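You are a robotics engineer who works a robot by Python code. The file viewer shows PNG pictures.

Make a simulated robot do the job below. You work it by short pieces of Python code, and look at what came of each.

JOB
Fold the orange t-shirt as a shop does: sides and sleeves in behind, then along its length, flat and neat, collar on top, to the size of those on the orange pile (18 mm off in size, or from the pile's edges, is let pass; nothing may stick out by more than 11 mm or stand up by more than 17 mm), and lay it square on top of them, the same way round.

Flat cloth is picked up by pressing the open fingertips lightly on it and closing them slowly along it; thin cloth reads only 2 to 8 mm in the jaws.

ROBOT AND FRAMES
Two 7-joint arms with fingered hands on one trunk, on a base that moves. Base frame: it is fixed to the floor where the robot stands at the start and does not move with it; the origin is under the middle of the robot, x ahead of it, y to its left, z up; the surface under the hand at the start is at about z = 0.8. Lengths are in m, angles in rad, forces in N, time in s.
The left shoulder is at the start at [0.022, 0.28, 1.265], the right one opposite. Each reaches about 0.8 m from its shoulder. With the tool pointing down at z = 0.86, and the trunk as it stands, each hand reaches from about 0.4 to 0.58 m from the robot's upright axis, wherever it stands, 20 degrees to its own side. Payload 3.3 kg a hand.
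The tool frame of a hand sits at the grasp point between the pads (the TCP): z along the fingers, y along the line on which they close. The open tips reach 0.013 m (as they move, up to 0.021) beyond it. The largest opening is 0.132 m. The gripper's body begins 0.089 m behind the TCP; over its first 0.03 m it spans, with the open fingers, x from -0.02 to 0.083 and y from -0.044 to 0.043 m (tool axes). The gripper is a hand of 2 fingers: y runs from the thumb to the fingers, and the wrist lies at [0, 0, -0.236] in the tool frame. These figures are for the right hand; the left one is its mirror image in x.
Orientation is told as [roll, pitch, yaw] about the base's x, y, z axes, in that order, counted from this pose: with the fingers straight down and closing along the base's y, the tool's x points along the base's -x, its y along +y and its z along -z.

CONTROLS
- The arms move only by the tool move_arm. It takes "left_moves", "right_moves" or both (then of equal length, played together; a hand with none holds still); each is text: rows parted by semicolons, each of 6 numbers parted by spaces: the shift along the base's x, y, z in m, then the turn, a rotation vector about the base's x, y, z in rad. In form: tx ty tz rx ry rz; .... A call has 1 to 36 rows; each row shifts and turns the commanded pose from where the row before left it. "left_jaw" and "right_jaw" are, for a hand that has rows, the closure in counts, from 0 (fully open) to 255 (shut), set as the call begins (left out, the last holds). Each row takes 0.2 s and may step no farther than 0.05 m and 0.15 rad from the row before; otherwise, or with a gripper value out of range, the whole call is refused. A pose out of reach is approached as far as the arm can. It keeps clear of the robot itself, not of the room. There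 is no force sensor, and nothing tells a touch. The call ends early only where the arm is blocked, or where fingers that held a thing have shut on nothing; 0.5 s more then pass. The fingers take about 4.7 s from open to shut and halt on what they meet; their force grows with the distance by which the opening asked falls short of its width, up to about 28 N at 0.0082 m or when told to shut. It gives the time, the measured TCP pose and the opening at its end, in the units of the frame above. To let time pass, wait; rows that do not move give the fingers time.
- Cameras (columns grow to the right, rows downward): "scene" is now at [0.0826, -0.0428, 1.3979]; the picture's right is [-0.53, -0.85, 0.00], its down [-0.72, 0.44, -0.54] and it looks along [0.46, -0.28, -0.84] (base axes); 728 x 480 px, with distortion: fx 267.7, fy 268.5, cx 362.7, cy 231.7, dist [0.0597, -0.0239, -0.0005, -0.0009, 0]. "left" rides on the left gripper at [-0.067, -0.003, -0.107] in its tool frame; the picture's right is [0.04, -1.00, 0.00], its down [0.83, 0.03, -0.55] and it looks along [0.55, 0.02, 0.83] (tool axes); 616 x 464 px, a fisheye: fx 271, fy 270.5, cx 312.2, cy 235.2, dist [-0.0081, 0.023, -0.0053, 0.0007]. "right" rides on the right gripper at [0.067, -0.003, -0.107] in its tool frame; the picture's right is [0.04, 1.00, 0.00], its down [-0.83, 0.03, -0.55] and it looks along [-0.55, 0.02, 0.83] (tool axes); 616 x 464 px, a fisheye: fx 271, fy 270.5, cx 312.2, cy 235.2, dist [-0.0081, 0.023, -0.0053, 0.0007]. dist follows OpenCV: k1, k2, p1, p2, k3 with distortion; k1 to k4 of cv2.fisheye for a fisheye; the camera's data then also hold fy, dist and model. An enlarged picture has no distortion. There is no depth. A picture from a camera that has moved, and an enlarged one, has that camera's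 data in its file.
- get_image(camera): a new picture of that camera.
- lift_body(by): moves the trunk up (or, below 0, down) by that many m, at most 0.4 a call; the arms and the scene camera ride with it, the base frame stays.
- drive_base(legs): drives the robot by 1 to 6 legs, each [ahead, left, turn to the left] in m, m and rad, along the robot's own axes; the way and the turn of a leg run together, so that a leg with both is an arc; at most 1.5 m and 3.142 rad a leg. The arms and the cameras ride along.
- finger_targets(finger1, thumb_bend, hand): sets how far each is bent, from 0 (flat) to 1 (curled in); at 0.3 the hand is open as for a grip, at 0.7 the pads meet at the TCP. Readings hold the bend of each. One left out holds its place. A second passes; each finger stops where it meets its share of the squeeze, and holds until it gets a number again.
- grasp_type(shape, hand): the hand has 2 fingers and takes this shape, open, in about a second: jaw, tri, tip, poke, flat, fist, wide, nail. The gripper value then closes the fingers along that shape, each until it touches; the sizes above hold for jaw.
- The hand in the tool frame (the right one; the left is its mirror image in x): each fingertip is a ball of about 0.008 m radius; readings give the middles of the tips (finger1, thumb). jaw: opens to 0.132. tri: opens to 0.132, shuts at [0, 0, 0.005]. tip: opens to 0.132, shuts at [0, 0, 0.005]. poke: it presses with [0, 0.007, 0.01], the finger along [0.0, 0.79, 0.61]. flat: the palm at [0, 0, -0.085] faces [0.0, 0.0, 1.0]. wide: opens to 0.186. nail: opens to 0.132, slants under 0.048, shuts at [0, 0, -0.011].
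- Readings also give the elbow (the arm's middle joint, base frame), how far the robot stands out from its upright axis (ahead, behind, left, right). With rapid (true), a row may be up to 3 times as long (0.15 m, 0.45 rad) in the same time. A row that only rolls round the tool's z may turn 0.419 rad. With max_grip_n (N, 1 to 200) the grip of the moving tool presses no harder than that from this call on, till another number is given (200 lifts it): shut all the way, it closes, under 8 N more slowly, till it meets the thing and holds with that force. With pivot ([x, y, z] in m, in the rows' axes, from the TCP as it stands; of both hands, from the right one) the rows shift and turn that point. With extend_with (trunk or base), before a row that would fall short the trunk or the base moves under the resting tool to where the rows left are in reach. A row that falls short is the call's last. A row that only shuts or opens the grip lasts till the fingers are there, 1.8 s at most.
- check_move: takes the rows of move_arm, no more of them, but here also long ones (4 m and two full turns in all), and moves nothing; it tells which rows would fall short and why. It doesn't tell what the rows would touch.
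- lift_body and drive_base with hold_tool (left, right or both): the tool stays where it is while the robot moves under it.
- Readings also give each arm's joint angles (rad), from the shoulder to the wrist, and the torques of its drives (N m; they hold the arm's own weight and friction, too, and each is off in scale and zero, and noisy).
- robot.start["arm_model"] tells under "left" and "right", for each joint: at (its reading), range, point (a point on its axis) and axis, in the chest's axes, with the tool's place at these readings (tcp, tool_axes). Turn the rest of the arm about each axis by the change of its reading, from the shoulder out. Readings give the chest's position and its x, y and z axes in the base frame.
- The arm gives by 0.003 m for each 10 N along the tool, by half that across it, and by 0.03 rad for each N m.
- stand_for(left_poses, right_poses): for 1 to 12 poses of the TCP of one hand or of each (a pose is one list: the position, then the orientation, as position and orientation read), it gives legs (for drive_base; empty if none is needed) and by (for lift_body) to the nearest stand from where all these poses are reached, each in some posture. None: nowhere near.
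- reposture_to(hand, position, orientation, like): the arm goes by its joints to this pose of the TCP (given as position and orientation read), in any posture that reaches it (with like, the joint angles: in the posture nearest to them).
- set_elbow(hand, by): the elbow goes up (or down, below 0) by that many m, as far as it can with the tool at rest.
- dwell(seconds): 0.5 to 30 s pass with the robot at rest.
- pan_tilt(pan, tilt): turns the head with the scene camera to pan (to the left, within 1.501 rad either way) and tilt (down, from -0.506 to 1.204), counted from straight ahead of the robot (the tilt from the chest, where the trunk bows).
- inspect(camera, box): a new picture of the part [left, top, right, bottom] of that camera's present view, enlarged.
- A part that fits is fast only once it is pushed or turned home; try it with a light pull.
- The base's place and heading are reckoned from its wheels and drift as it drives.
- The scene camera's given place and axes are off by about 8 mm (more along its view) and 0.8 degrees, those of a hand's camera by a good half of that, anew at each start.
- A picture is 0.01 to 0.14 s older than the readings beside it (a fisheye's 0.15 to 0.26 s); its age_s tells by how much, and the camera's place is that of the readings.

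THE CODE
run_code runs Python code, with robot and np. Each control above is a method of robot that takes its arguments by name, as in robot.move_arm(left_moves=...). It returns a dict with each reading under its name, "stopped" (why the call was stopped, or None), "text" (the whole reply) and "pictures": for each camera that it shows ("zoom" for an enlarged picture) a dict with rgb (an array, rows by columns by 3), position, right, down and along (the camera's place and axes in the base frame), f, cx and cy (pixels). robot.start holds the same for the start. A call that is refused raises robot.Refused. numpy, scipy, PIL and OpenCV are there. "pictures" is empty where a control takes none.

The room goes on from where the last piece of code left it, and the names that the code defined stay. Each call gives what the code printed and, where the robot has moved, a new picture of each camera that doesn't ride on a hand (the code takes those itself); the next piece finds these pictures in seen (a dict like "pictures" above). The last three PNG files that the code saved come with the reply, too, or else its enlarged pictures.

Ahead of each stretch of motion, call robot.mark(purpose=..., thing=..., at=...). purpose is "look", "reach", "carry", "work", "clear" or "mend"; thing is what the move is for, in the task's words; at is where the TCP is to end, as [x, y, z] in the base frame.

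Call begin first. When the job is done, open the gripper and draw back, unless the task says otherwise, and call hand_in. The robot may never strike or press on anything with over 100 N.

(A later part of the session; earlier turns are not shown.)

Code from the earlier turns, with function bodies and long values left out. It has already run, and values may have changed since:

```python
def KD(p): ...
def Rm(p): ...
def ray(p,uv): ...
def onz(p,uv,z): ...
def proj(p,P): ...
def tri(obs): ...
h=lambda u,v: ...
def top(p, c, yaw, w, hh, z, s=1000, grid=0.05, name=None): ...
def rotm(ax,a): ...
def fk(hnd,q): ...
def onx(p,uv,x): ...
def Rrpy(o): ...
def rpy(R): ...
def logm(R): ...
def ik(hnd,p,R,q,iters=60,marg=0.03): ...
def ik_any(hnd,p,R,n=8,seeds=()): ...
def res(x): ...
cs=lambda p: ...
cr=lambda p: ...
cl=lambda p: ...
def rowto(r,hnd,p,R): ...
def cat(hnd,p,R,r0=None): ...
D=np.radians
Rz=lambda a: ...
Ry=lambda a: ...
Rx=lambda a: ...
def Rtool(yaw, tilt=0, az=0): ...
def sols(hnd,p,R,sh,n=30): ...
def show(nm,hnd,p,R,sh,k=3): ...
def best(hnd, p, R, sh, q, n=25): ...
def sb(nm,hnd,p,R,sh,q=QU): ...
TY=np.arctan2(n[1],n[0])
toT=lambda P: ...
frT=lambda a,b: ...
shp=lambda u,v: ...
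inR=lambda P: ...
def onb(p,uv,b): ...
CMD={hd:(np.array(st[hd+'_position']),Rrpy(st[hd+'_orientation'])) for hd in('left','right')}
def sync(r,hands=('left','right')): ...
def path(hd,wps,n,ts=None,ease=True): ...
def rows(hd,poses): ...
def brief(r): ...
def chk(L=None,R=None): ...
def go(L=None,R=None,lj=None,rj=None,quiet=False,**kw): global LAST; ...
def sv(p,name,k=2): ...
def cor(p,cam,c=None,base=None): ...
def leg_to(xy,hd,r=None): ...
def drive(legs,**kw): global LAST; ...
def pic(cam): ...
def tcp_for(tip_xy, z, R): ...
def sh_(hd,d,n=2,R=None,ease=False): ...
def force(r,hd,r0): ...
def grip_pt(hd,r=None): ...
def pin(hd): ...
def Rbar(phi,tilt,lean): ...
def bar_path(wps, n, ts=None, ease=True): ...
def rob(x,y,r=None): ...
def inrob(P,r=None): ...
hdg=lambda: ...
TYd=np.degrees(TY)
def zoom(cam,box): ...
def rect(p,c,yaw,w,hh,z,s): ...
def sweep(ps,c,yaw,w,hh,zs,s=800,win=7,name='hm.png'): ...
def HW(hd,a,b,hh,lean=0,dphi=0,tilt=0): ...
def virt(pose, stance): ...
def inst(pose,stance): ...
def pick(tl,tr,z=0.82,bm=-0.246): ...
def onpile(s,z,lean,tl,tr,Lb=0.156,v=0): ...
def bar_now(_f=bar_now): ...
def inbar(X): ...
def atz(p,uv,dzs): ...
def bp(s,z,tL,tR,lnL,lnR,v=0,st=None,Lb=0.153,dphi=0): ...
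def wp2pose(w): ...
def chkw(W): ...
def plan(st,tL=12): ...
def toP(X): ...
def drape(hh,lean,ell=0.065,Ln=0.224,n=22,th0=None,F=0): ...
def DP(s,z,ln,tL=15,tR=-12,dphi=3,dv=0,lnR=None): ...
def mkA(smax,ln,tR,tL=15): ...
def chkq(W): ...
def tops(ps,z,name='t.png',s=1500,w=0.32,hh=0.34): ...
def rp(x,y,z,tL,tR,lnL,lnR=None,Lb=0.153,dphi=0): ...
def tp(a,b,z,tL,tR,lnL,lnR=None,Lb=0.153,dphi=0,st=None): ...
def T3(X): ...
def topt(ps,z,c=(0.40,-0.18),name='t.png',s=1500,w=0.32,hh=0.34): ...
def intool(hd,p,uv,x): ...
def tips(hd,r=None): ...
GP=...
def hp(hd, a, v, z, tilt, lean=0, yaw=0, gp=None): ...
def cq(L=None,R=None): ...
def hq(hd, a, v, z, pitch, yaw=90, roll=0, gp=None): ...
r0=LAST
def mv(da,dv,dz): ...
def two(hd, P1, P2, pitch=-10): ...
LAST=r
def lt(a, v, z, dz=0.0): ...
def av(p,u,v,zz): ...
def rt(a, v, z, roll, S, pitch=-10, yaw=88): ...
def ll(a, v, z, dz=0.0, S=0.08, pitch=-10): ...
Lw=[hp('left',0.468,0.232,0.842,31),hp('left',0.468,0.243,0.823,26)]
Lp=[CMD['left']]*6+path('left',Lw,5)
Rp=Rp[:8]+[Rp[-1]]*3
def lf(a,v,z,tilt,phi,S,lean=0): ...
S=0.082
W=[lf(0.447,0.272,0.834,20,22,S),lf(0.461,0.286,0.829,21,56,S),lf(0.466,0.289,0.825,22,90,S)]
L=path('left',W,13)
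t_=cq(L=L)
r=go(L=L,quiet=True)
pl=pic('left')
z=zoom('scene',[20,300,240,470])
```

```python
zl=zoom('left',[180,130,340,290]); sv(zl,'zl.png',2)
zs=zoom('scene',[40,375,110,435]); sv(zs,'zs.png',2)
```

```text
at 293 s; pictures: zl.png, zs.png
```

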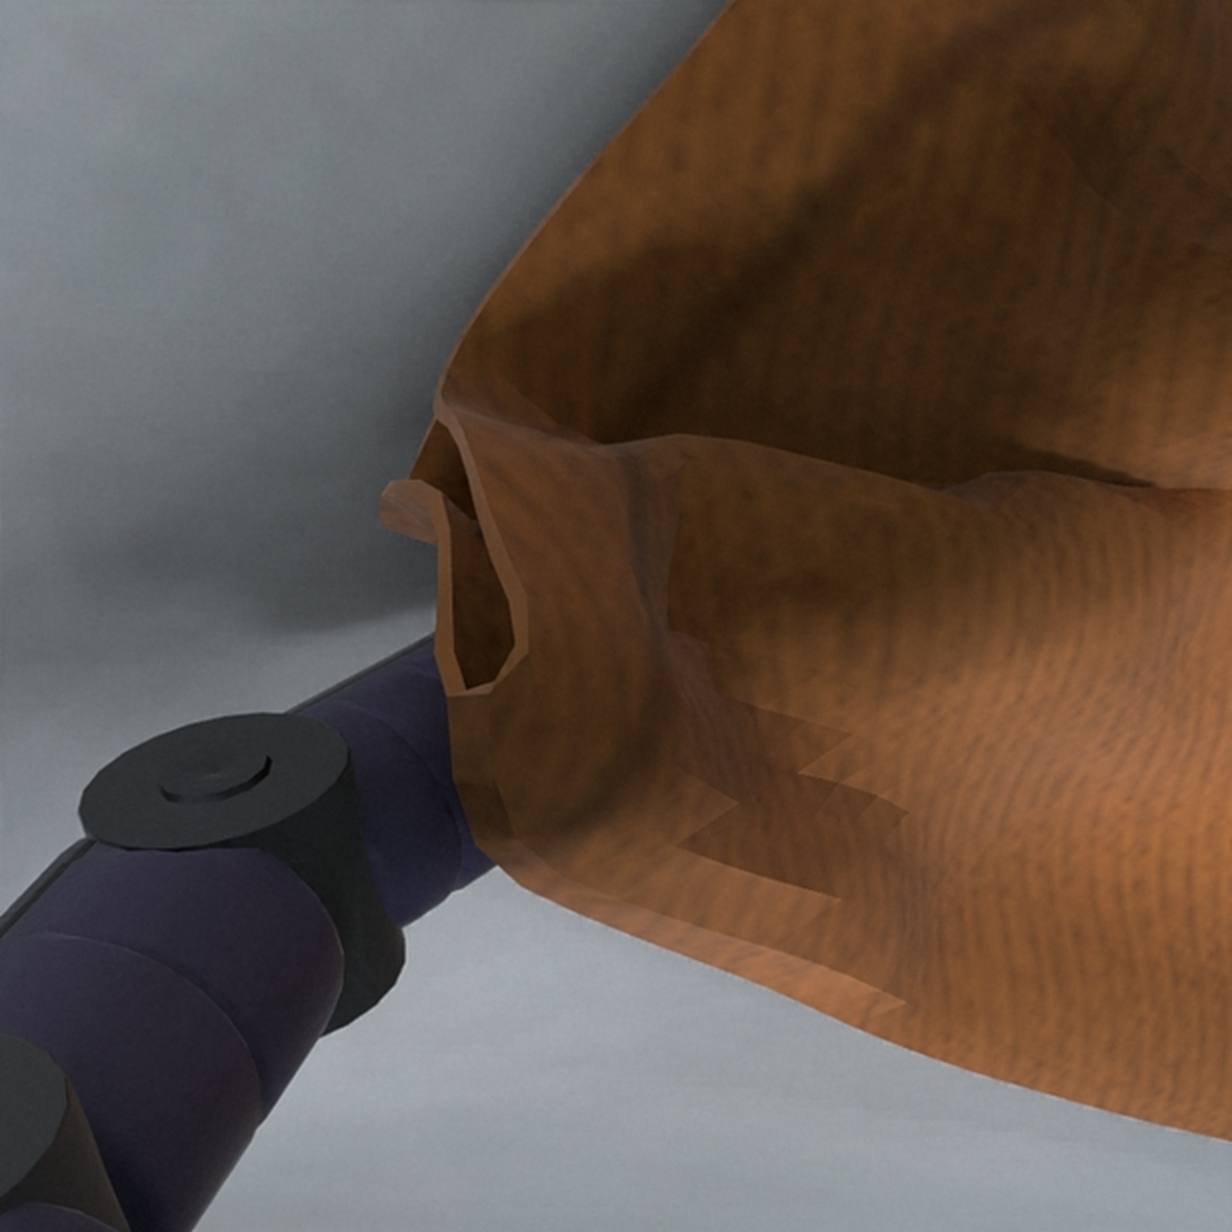

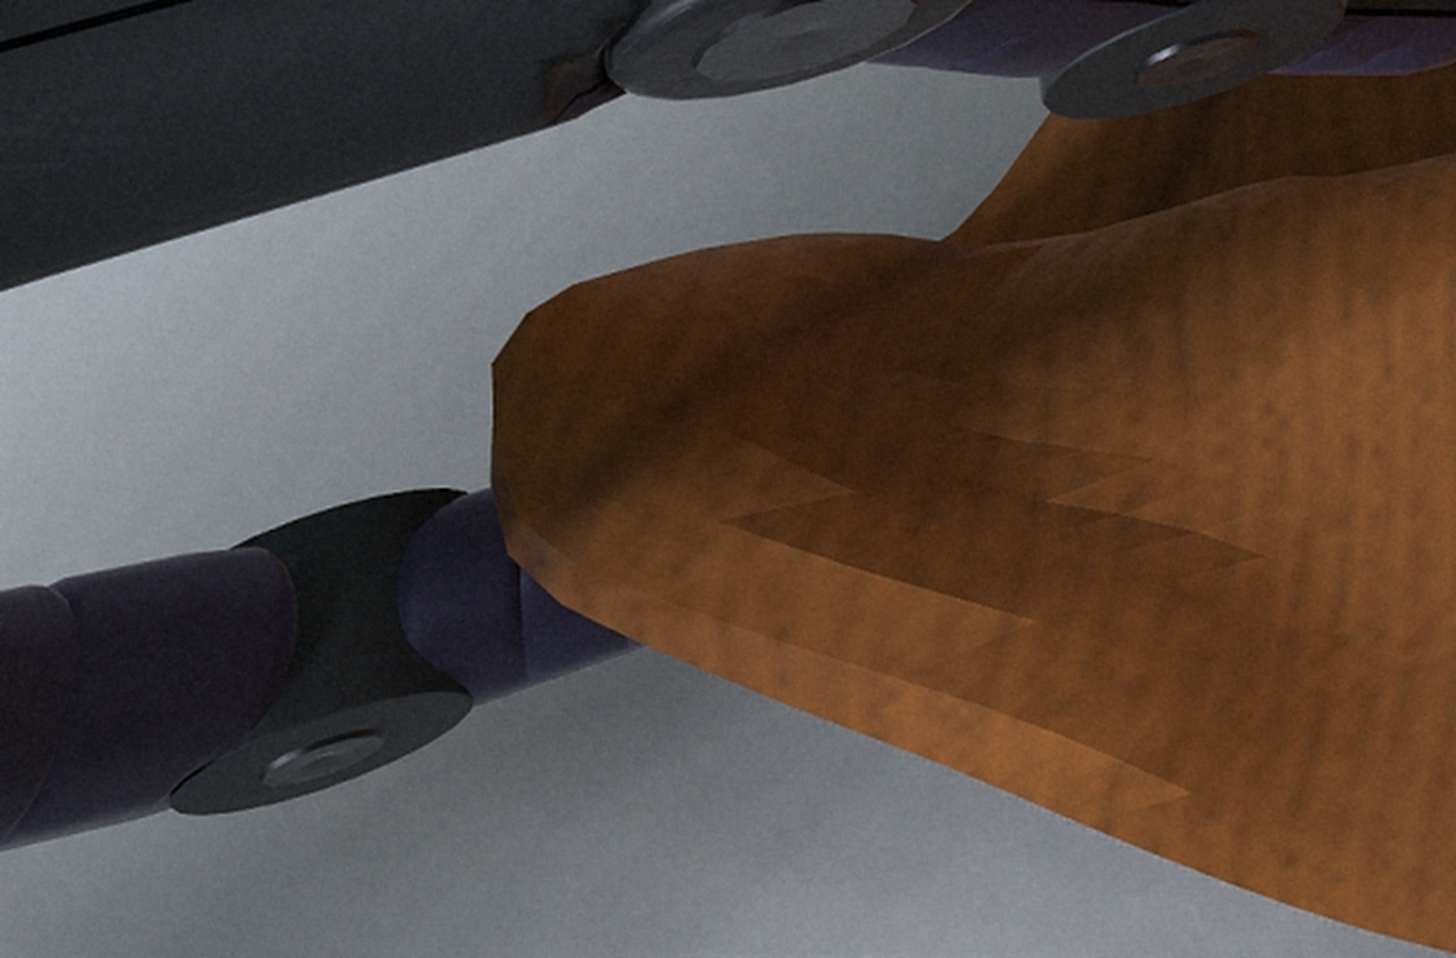

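```python
L=path('left',[lf(0.469,0.278,0.830,22,90,0.019)],12,ease=False)
r=go(L=L,lj=255,quiet=True,max_grip_n=8);print(tips('left'),r['left_finger_gap'],r['left_fingertips'])
pl=pic('left'); sv(pl,'l.png',2)
z=zoom('scene',[20,300,240,470]); sv(z,'z.png',2)
```

```text
[[0.4692, 0.098, 0.8271], [0.4697, 0.0819, 0.8351]] 0.0 [[0.0003, 0.0107, 0.0072], [-0.0002, -0.0072, 0.0058]]
at 296 s; pictures: scene, l.png, z.png
```

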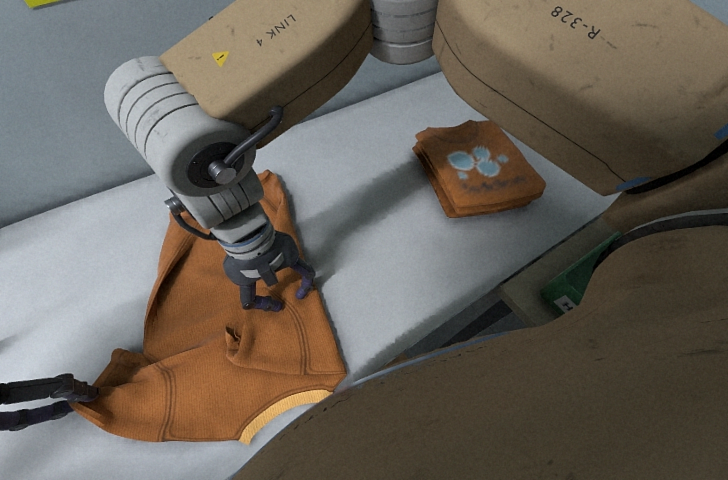

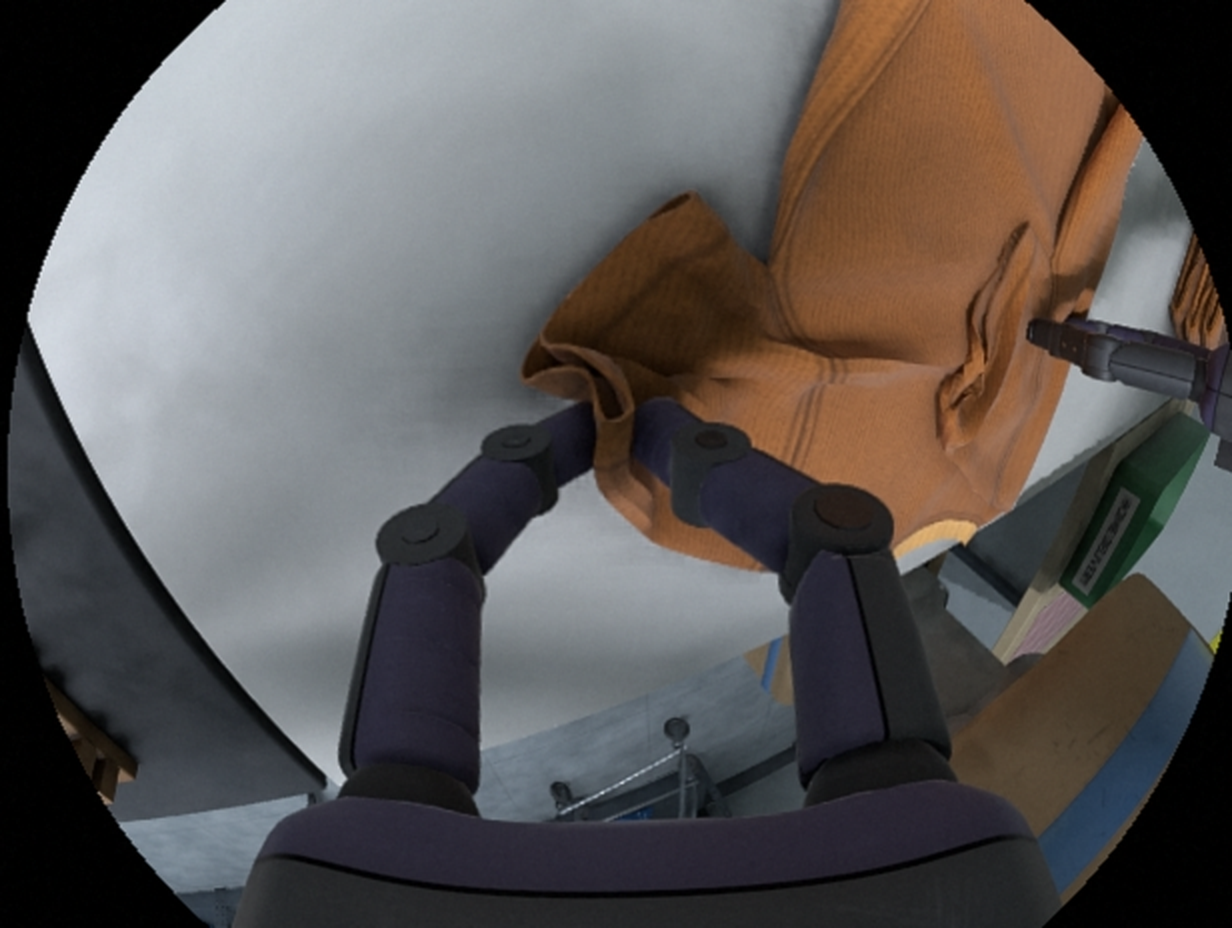

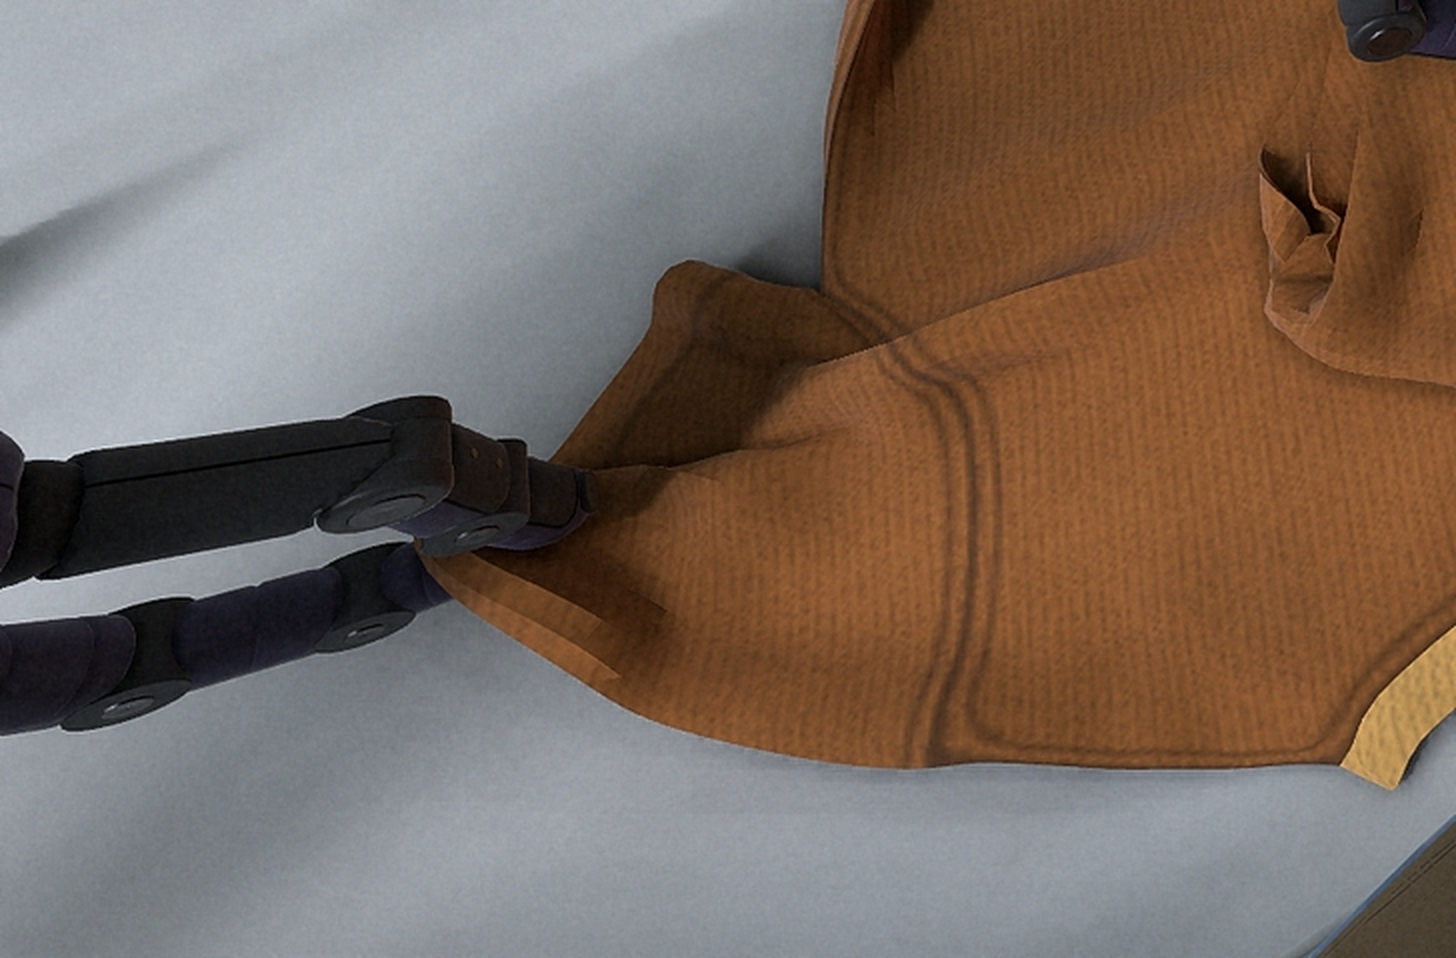

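```python
GP['left']=np.array([0,0.0017,0.0065])
def lg_(a,v,z,tilt,phi=90,lean=0):
    R_=Rbar(TYd-90,tilt,lean)@Rz(D(phi))
    return (np.r_[frT(a,v-0.18),z]-R_@GP['left'],R_)
print(T3(lg_(0.4695,0.27,0.831,22)[0]),T3(CMD['left'][0]))
W=[lg_(0.45,0.28,0.828,22),lg_(0.432,0.277,0.826,22)]
L=path('left',W,5)
robot.mark(purpose='work',thing='left side and sleeve of the orange t-shirt',at=[float(x) for x in W[-1][0]])
r=go(L=L,quiet=True);print(tips('left'))
pl=pic('left'); sv(pl,'l.png',2)
z=zoom('scene',[40,150,400,470]); sv(z,'z.png',2)
top(z,frT(0.55,-0.08),TY,0.5,0.54,0.806,s=2000,grid=0.05,name='t.png')
```

```text
[0.4695 0.0909 0.8377] [0.469  0.0911 0.8382]
[[0.432, 0.105, 0.8214], [0.4315, 0.0895, 0.8287]]
at 297 s; pictures: scene, l.png, z.png, t.png
```

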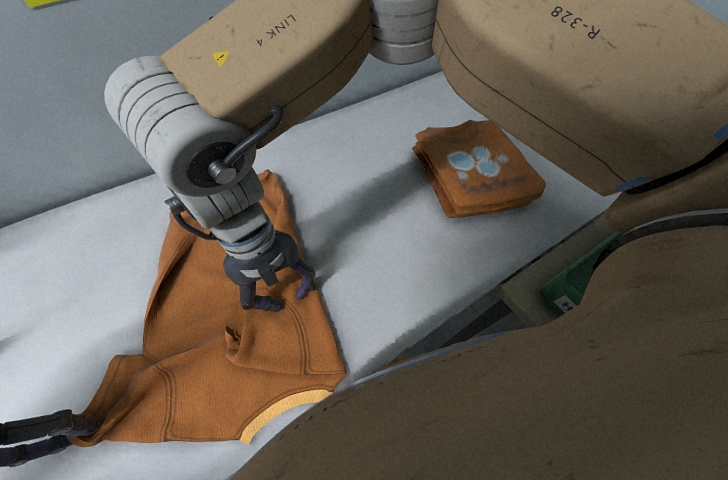

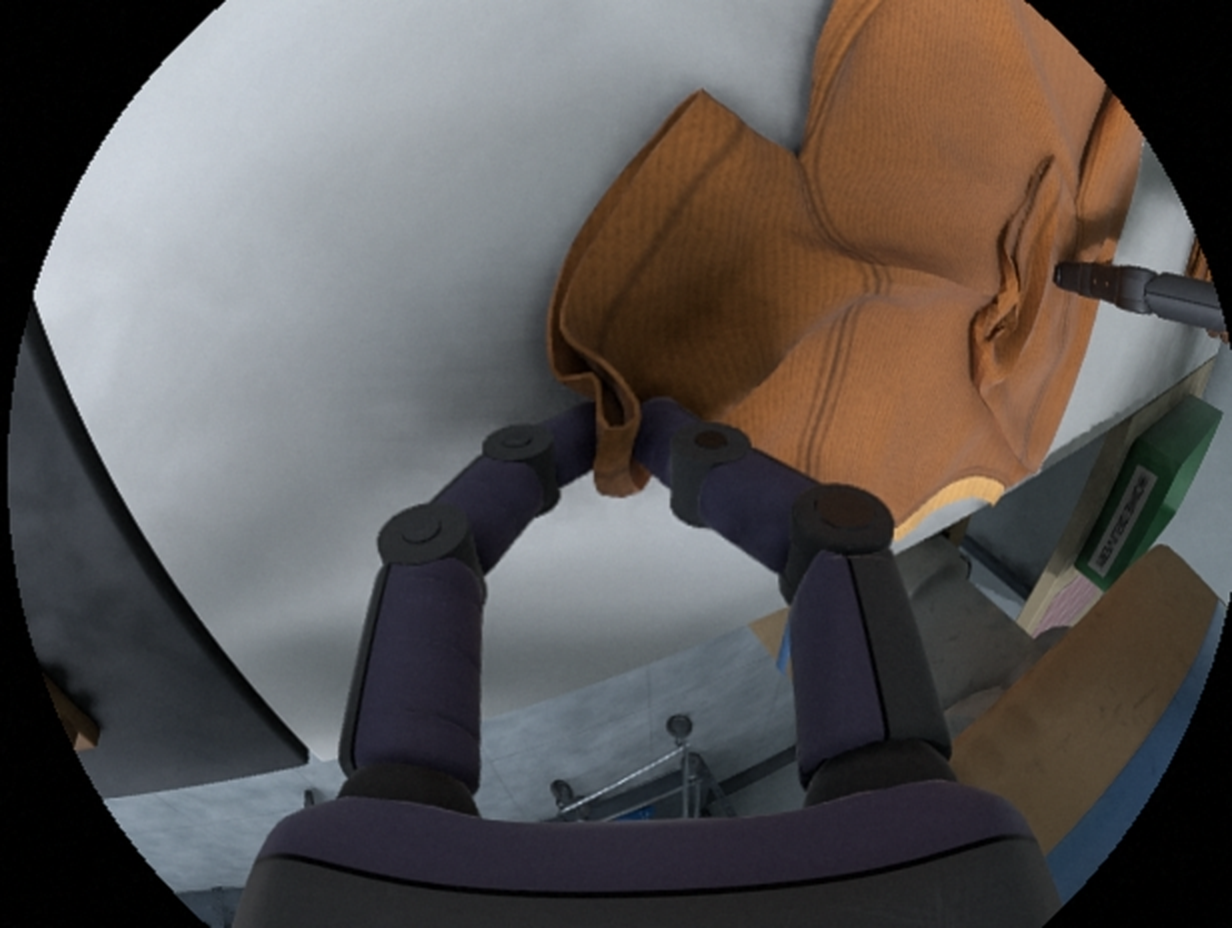

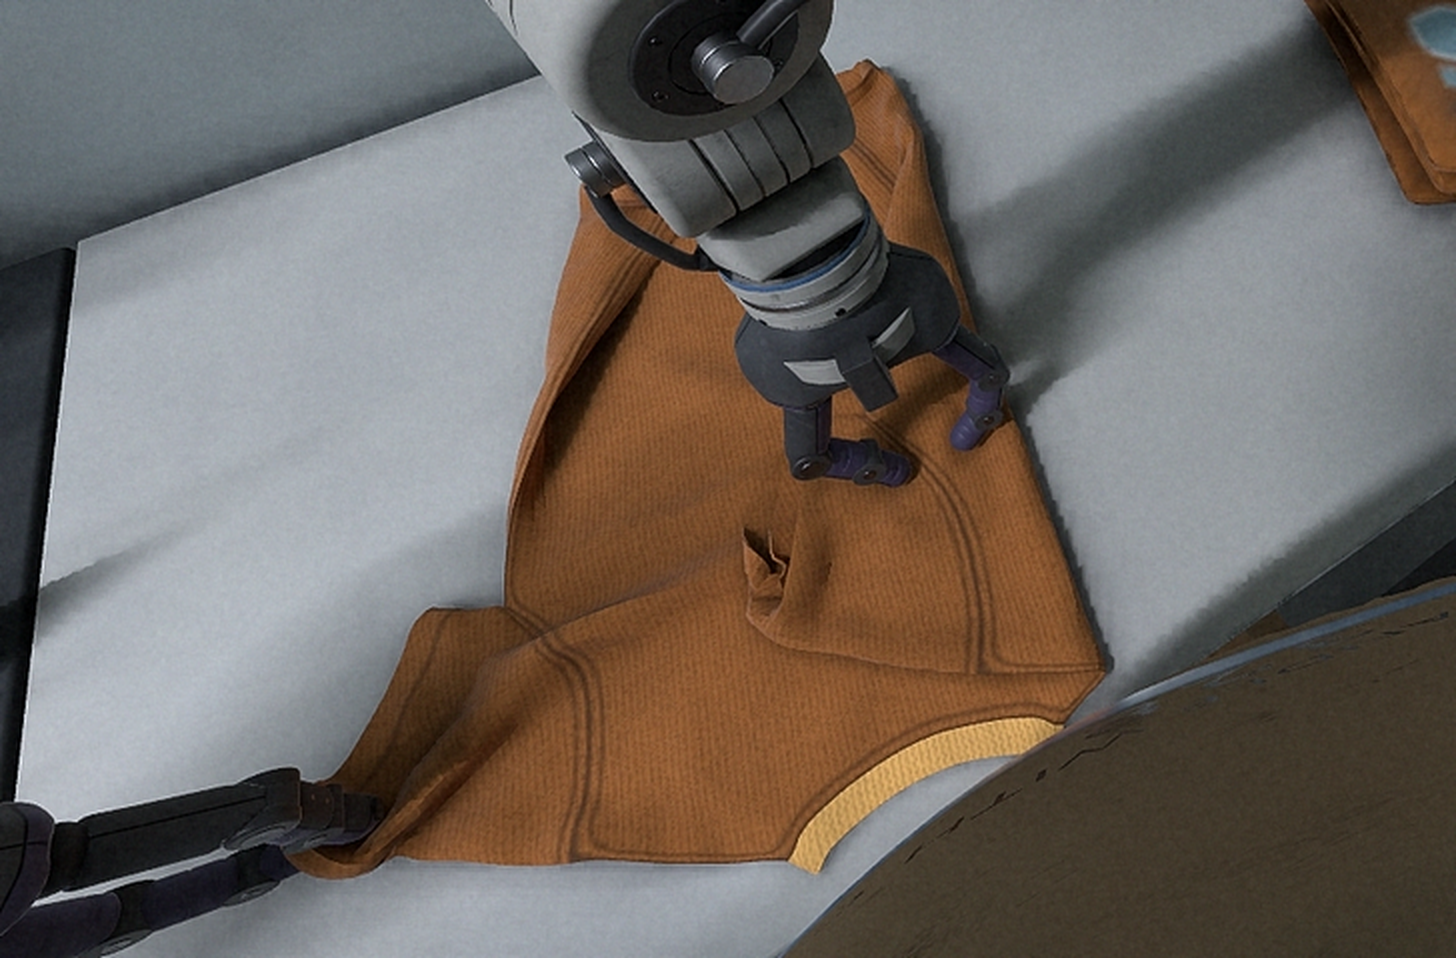

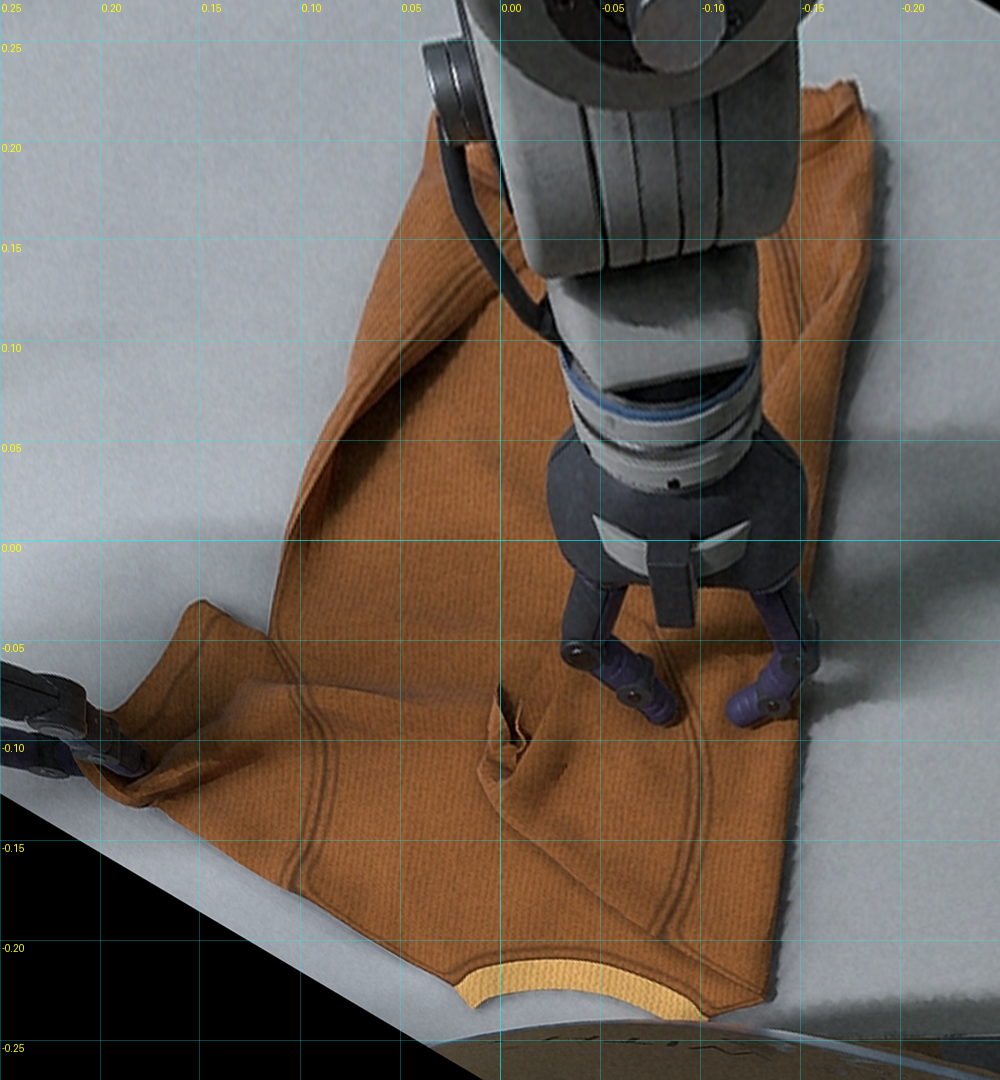

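```python
Rw=[hq('right',0.475,0.005,0.84,-8,88,-2),hq('right',0.545,0.06,0.84,-2,88,-3),hq('right',0.552,0.065,0.8100,0,88,0)]
R=path('right',Rw,10)
Lw=[lg_(0.44,0.262,0.85,18),lg_(0.415,0.205,0.85,8),lg_(0.407,0.187,0.8140,3)]
L=path('left',Lw,10)
L2=[lg_(a_,0.187-(0.407-a_)*0.15,0.8130,3) for a_ in np.linspace(0.403,0.383,4)]
t_=cq(L=L+L2,R=R+[R[-1]]*4);print(t_)
```

```text
left hand would fall short: row 6, 13, 14 (row 6: joint 3, 4 at its end (1 is at the shoulder); short by 0.009 m and 0.017 rad; the last pose is in reach with the trunk m | right hand would fall short: row 6, 7, 8, 9, 10 (row 6: the arm would meet the robot's body; short by 0.027 m and 0.035 rad; no clear posture reaches the last pose from h
at 297 s; pictures: scene
```

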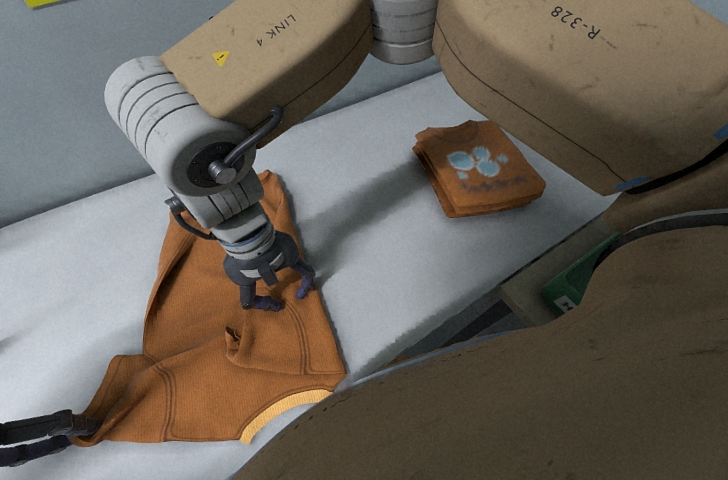

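```python
Rw=[rt(0.475,-0.012,0.84,-8,0.04,-8),rt(0.545,0.06,0.838,-22,0.04,-2),rt(0.552,0.068,0.8100,-24,0.04,0)]
R=path('right',Rw,10)
Lw=[lg_(0.44,0.262,0.85,19,90,-6),lg_(0.415,0.205,0.85,14,90,-12),lg_(0.407,0.187,0.8150,12,90,-14)]
L=path('left',Lw,10)
L2=[lg_(a_,0.187-(0.407-a_)*0.15,0.8145,12,90,-14) for a_ in np.linspace(0.403,0.383,4)]
print(np.round(Rz(-TY)@Lw[-1][1],2))
t_=cq(L=L+L2,R=R+[R[-1]]*4);print(t_)
```

```text
[[-0.97 -0.05 -0.24]
 [-0.    0.98 -0.21]
 [ 0.24 -0.2  -0.95]]
every row is in reach
at 297 s; pictures: scene
```

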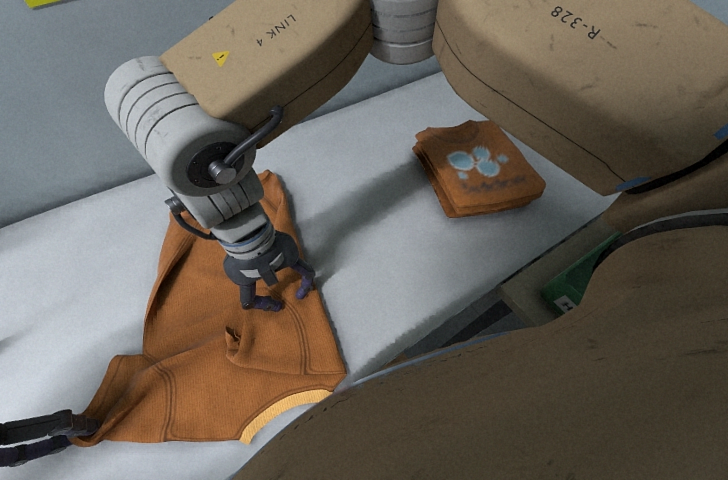

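```python
robot.mark(purpose='mend',thing='pleat in the back of the orange t-shirt',at=[float(x) for x in L2[-1][0]])
l0=LAST
r=go(L=L+L2,R=R+[R[-1]]*4,quiet=True);print(r['stopped'],tips('left'),tips('right'),force(r,'left',l0),force(r,'right',r0))
pl=pic('left'); sv(pl,'l.png',2)
pr=pic('right'); sv(pr,'r.png',2)
z=zoom('scene',[40,150,400,470]); sv(z,'z.png',2)
```

```text
None [[0.3839, 0.0119, 0.8134], [0.3845, -0.0046, 0.8179]] [[0.5512, -0.1121, 0.8101], [0.5534, -0.0755, 0.8272]] [ 0.7902 -2.3325  0.3619] [-0.3636 -0.4044  0.2092]
at 301 s; pictures: scene, l.png, r.png, z.png
```

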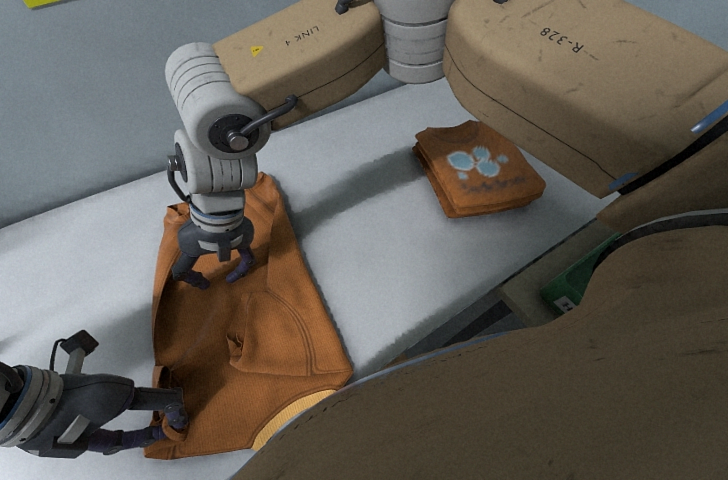

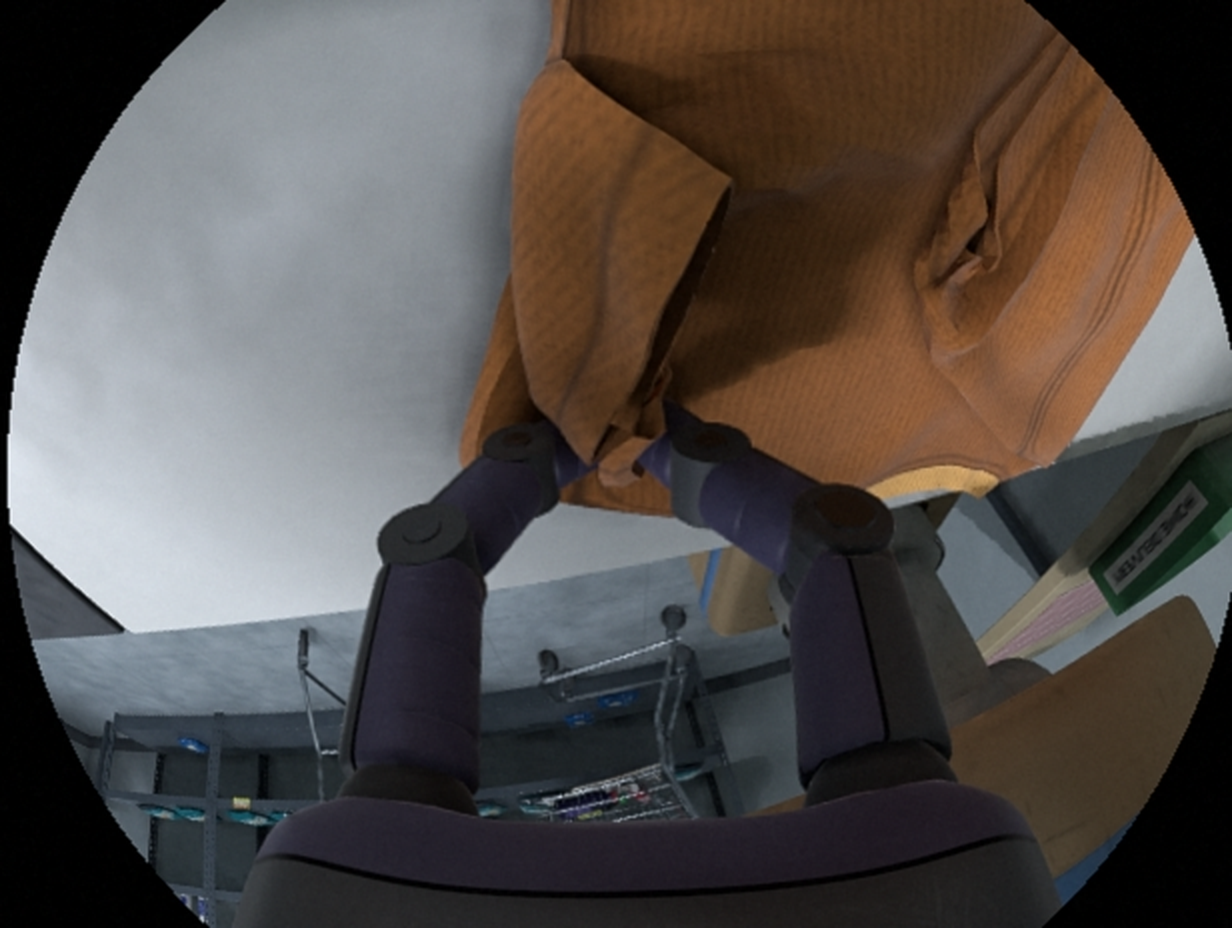

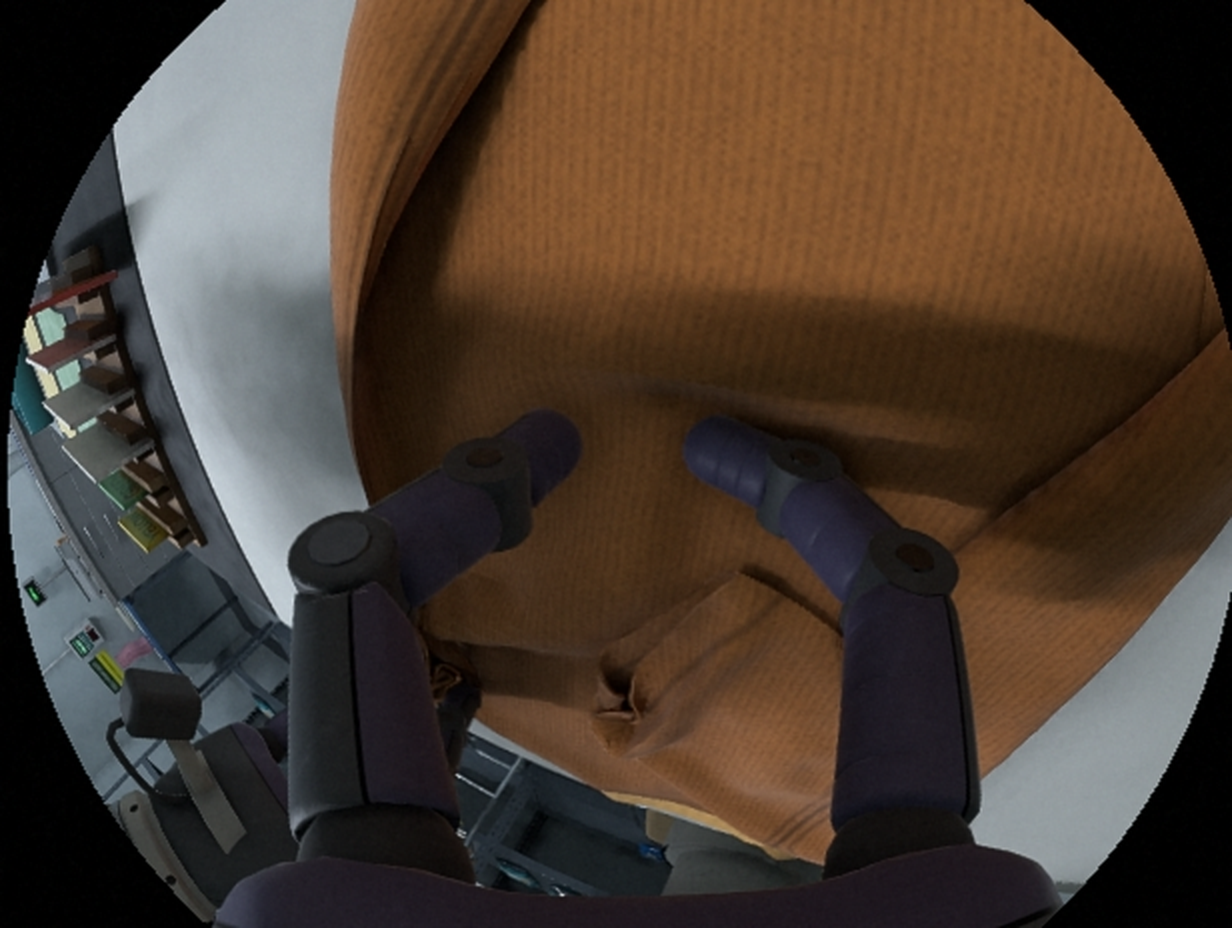

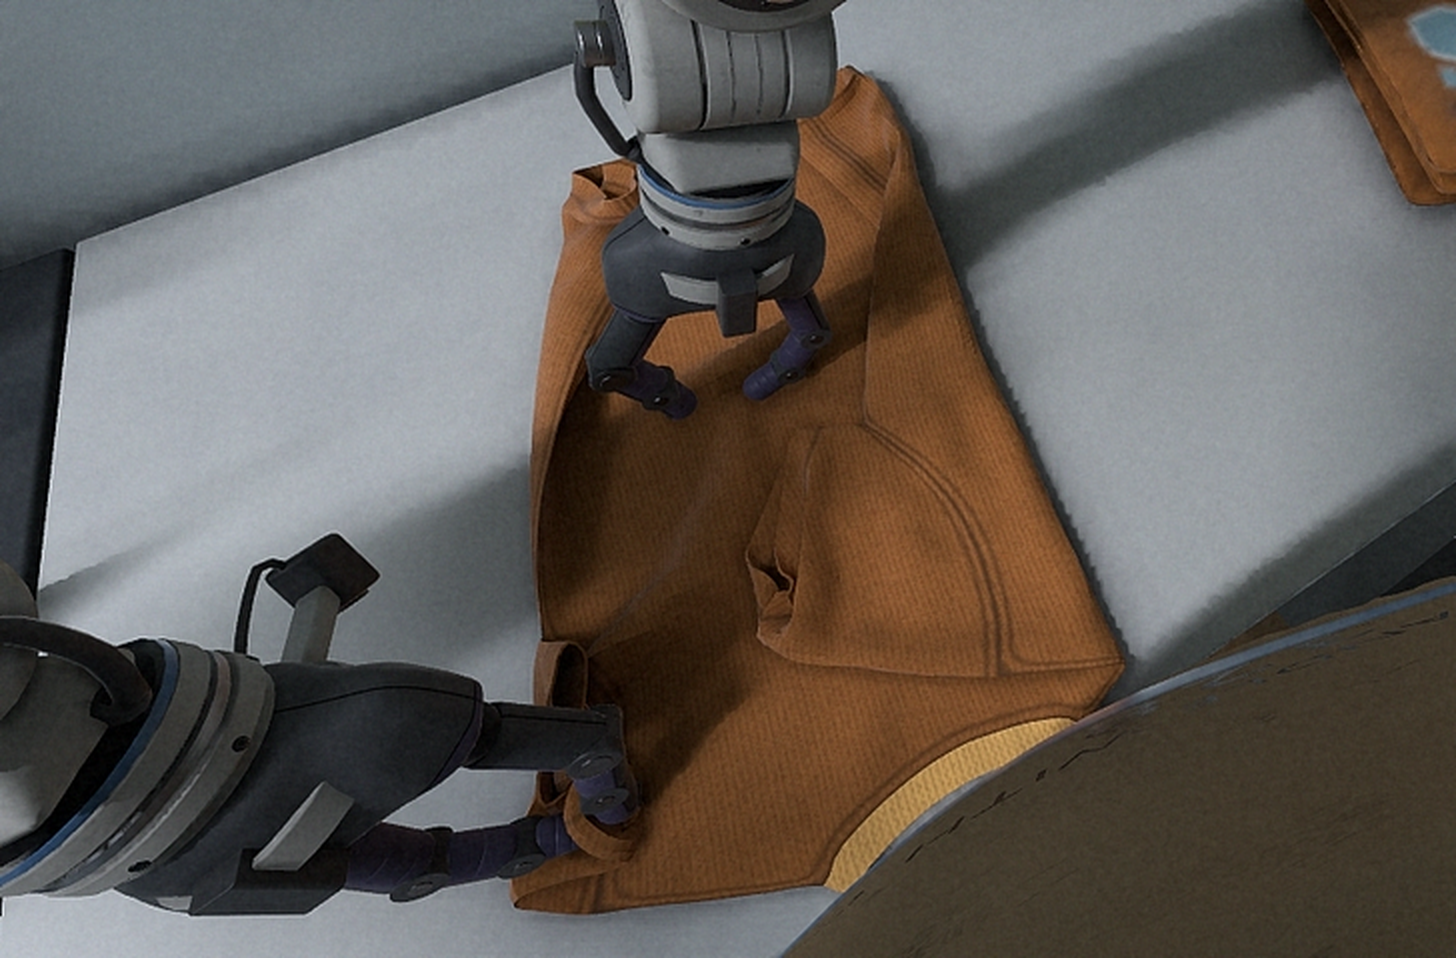

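```python
top(z,frT(0.53,-0.18),TY,0.6,0.56,0.806,s=2000,grid=0.05,name='t.png')
top(pl,frT(0.40,-0.08),TY,0.36,0.3,0.806,s=3000,grid=0.05,name='tl.png')
```

```text
at 301 s; pictures: t.png, tl.png
```

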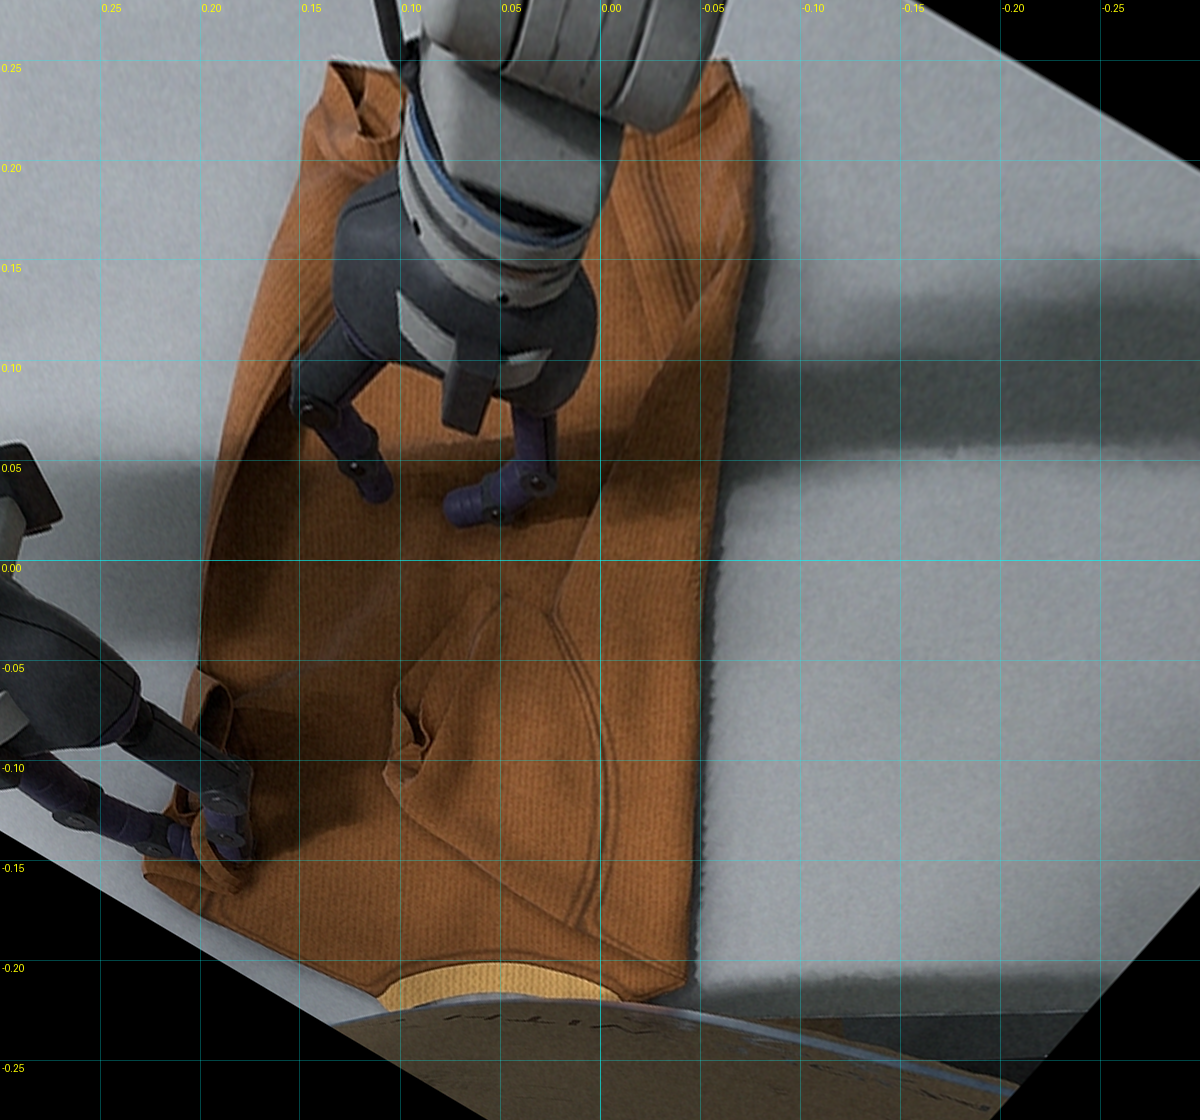

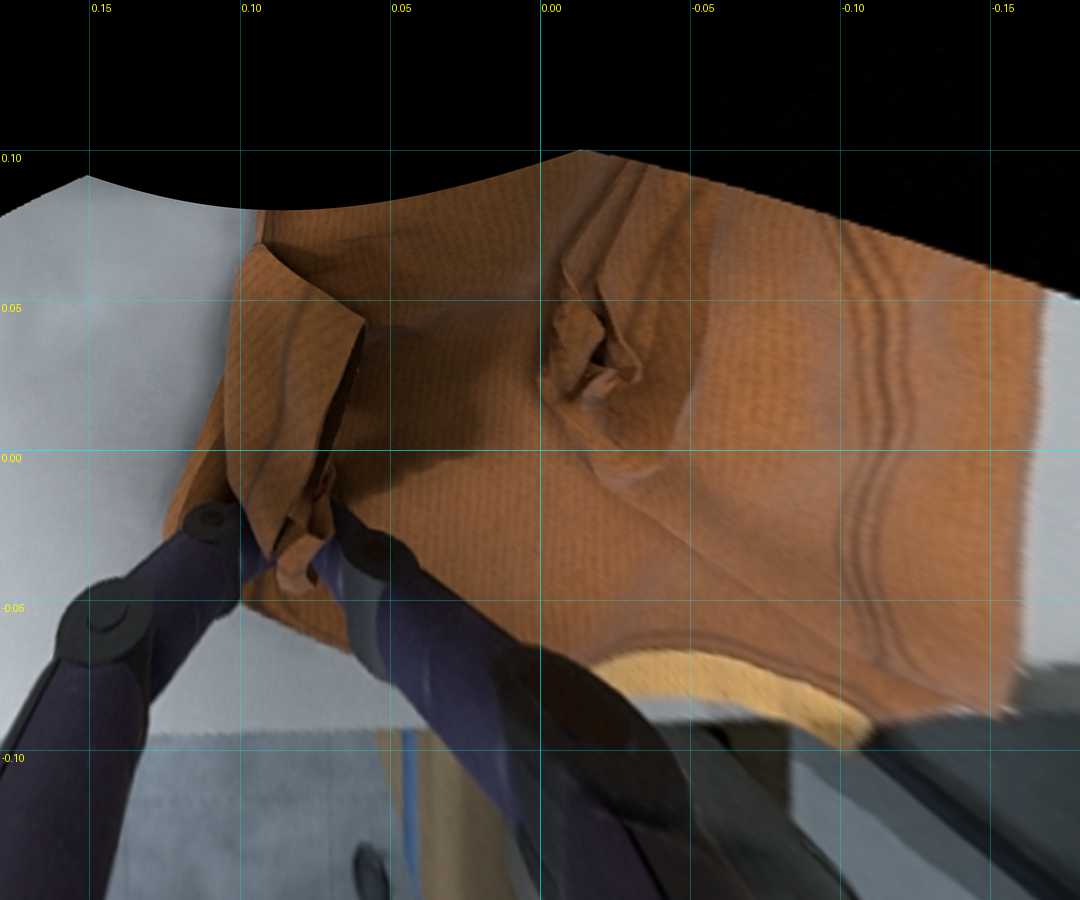

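```python
Rw=[rt(0.555,0.06,0.845,-22,0.04,0),hq('right',0.60,-0.06,0.885,5,88,-15),hq('right',0.64,-0.13,0.89,10,88,-15)]
R=path('right',Rw,12,ts=[0.2,0.7,1])
Lw=[lg_(0.395,0.183,0.85,15,90,-14),lg_(0.405,0.12,0.875,20,90,-12),lg_(0.403,0.045,0.852,26,90,-10)]
L=path('left',Lw,12,ts=[0.25,0.6,1])
t_=cq(L=L+[lg_(0.402,0.015,0.828,30,90,-10)],R=R+[R[-1]]);print(t_);assert 'short' not in t_
robot.mark(purpose='work',thing='left side and sleeve of the orange t-shirt',at=[float(x) for x in Lw[-1][0]])
r=go(L=L,R=R,quiet=True);print(r['stopped'],tips('left'),tips('right'))
pl=pic('left'); sv(pl,'l.png',2)
z=zoom('scene',[90,140,420,470]); sv(z,'z.png',2)
top(z,frT(0.53,-0.13),TY,0.4,0.56,0.808,s=2000,grid=0.05,name='t.png')
```

```text
every row is in reach
None [[0.4021, -0.1271, 0.8472], [0.403, -0.142, 0.8555]] [[0.6387, -0.3294, 0.884], [0.6405, -0.2905, 0.8964]]
at 305 s; pictures: scene, l.png, z.png, t.png
```

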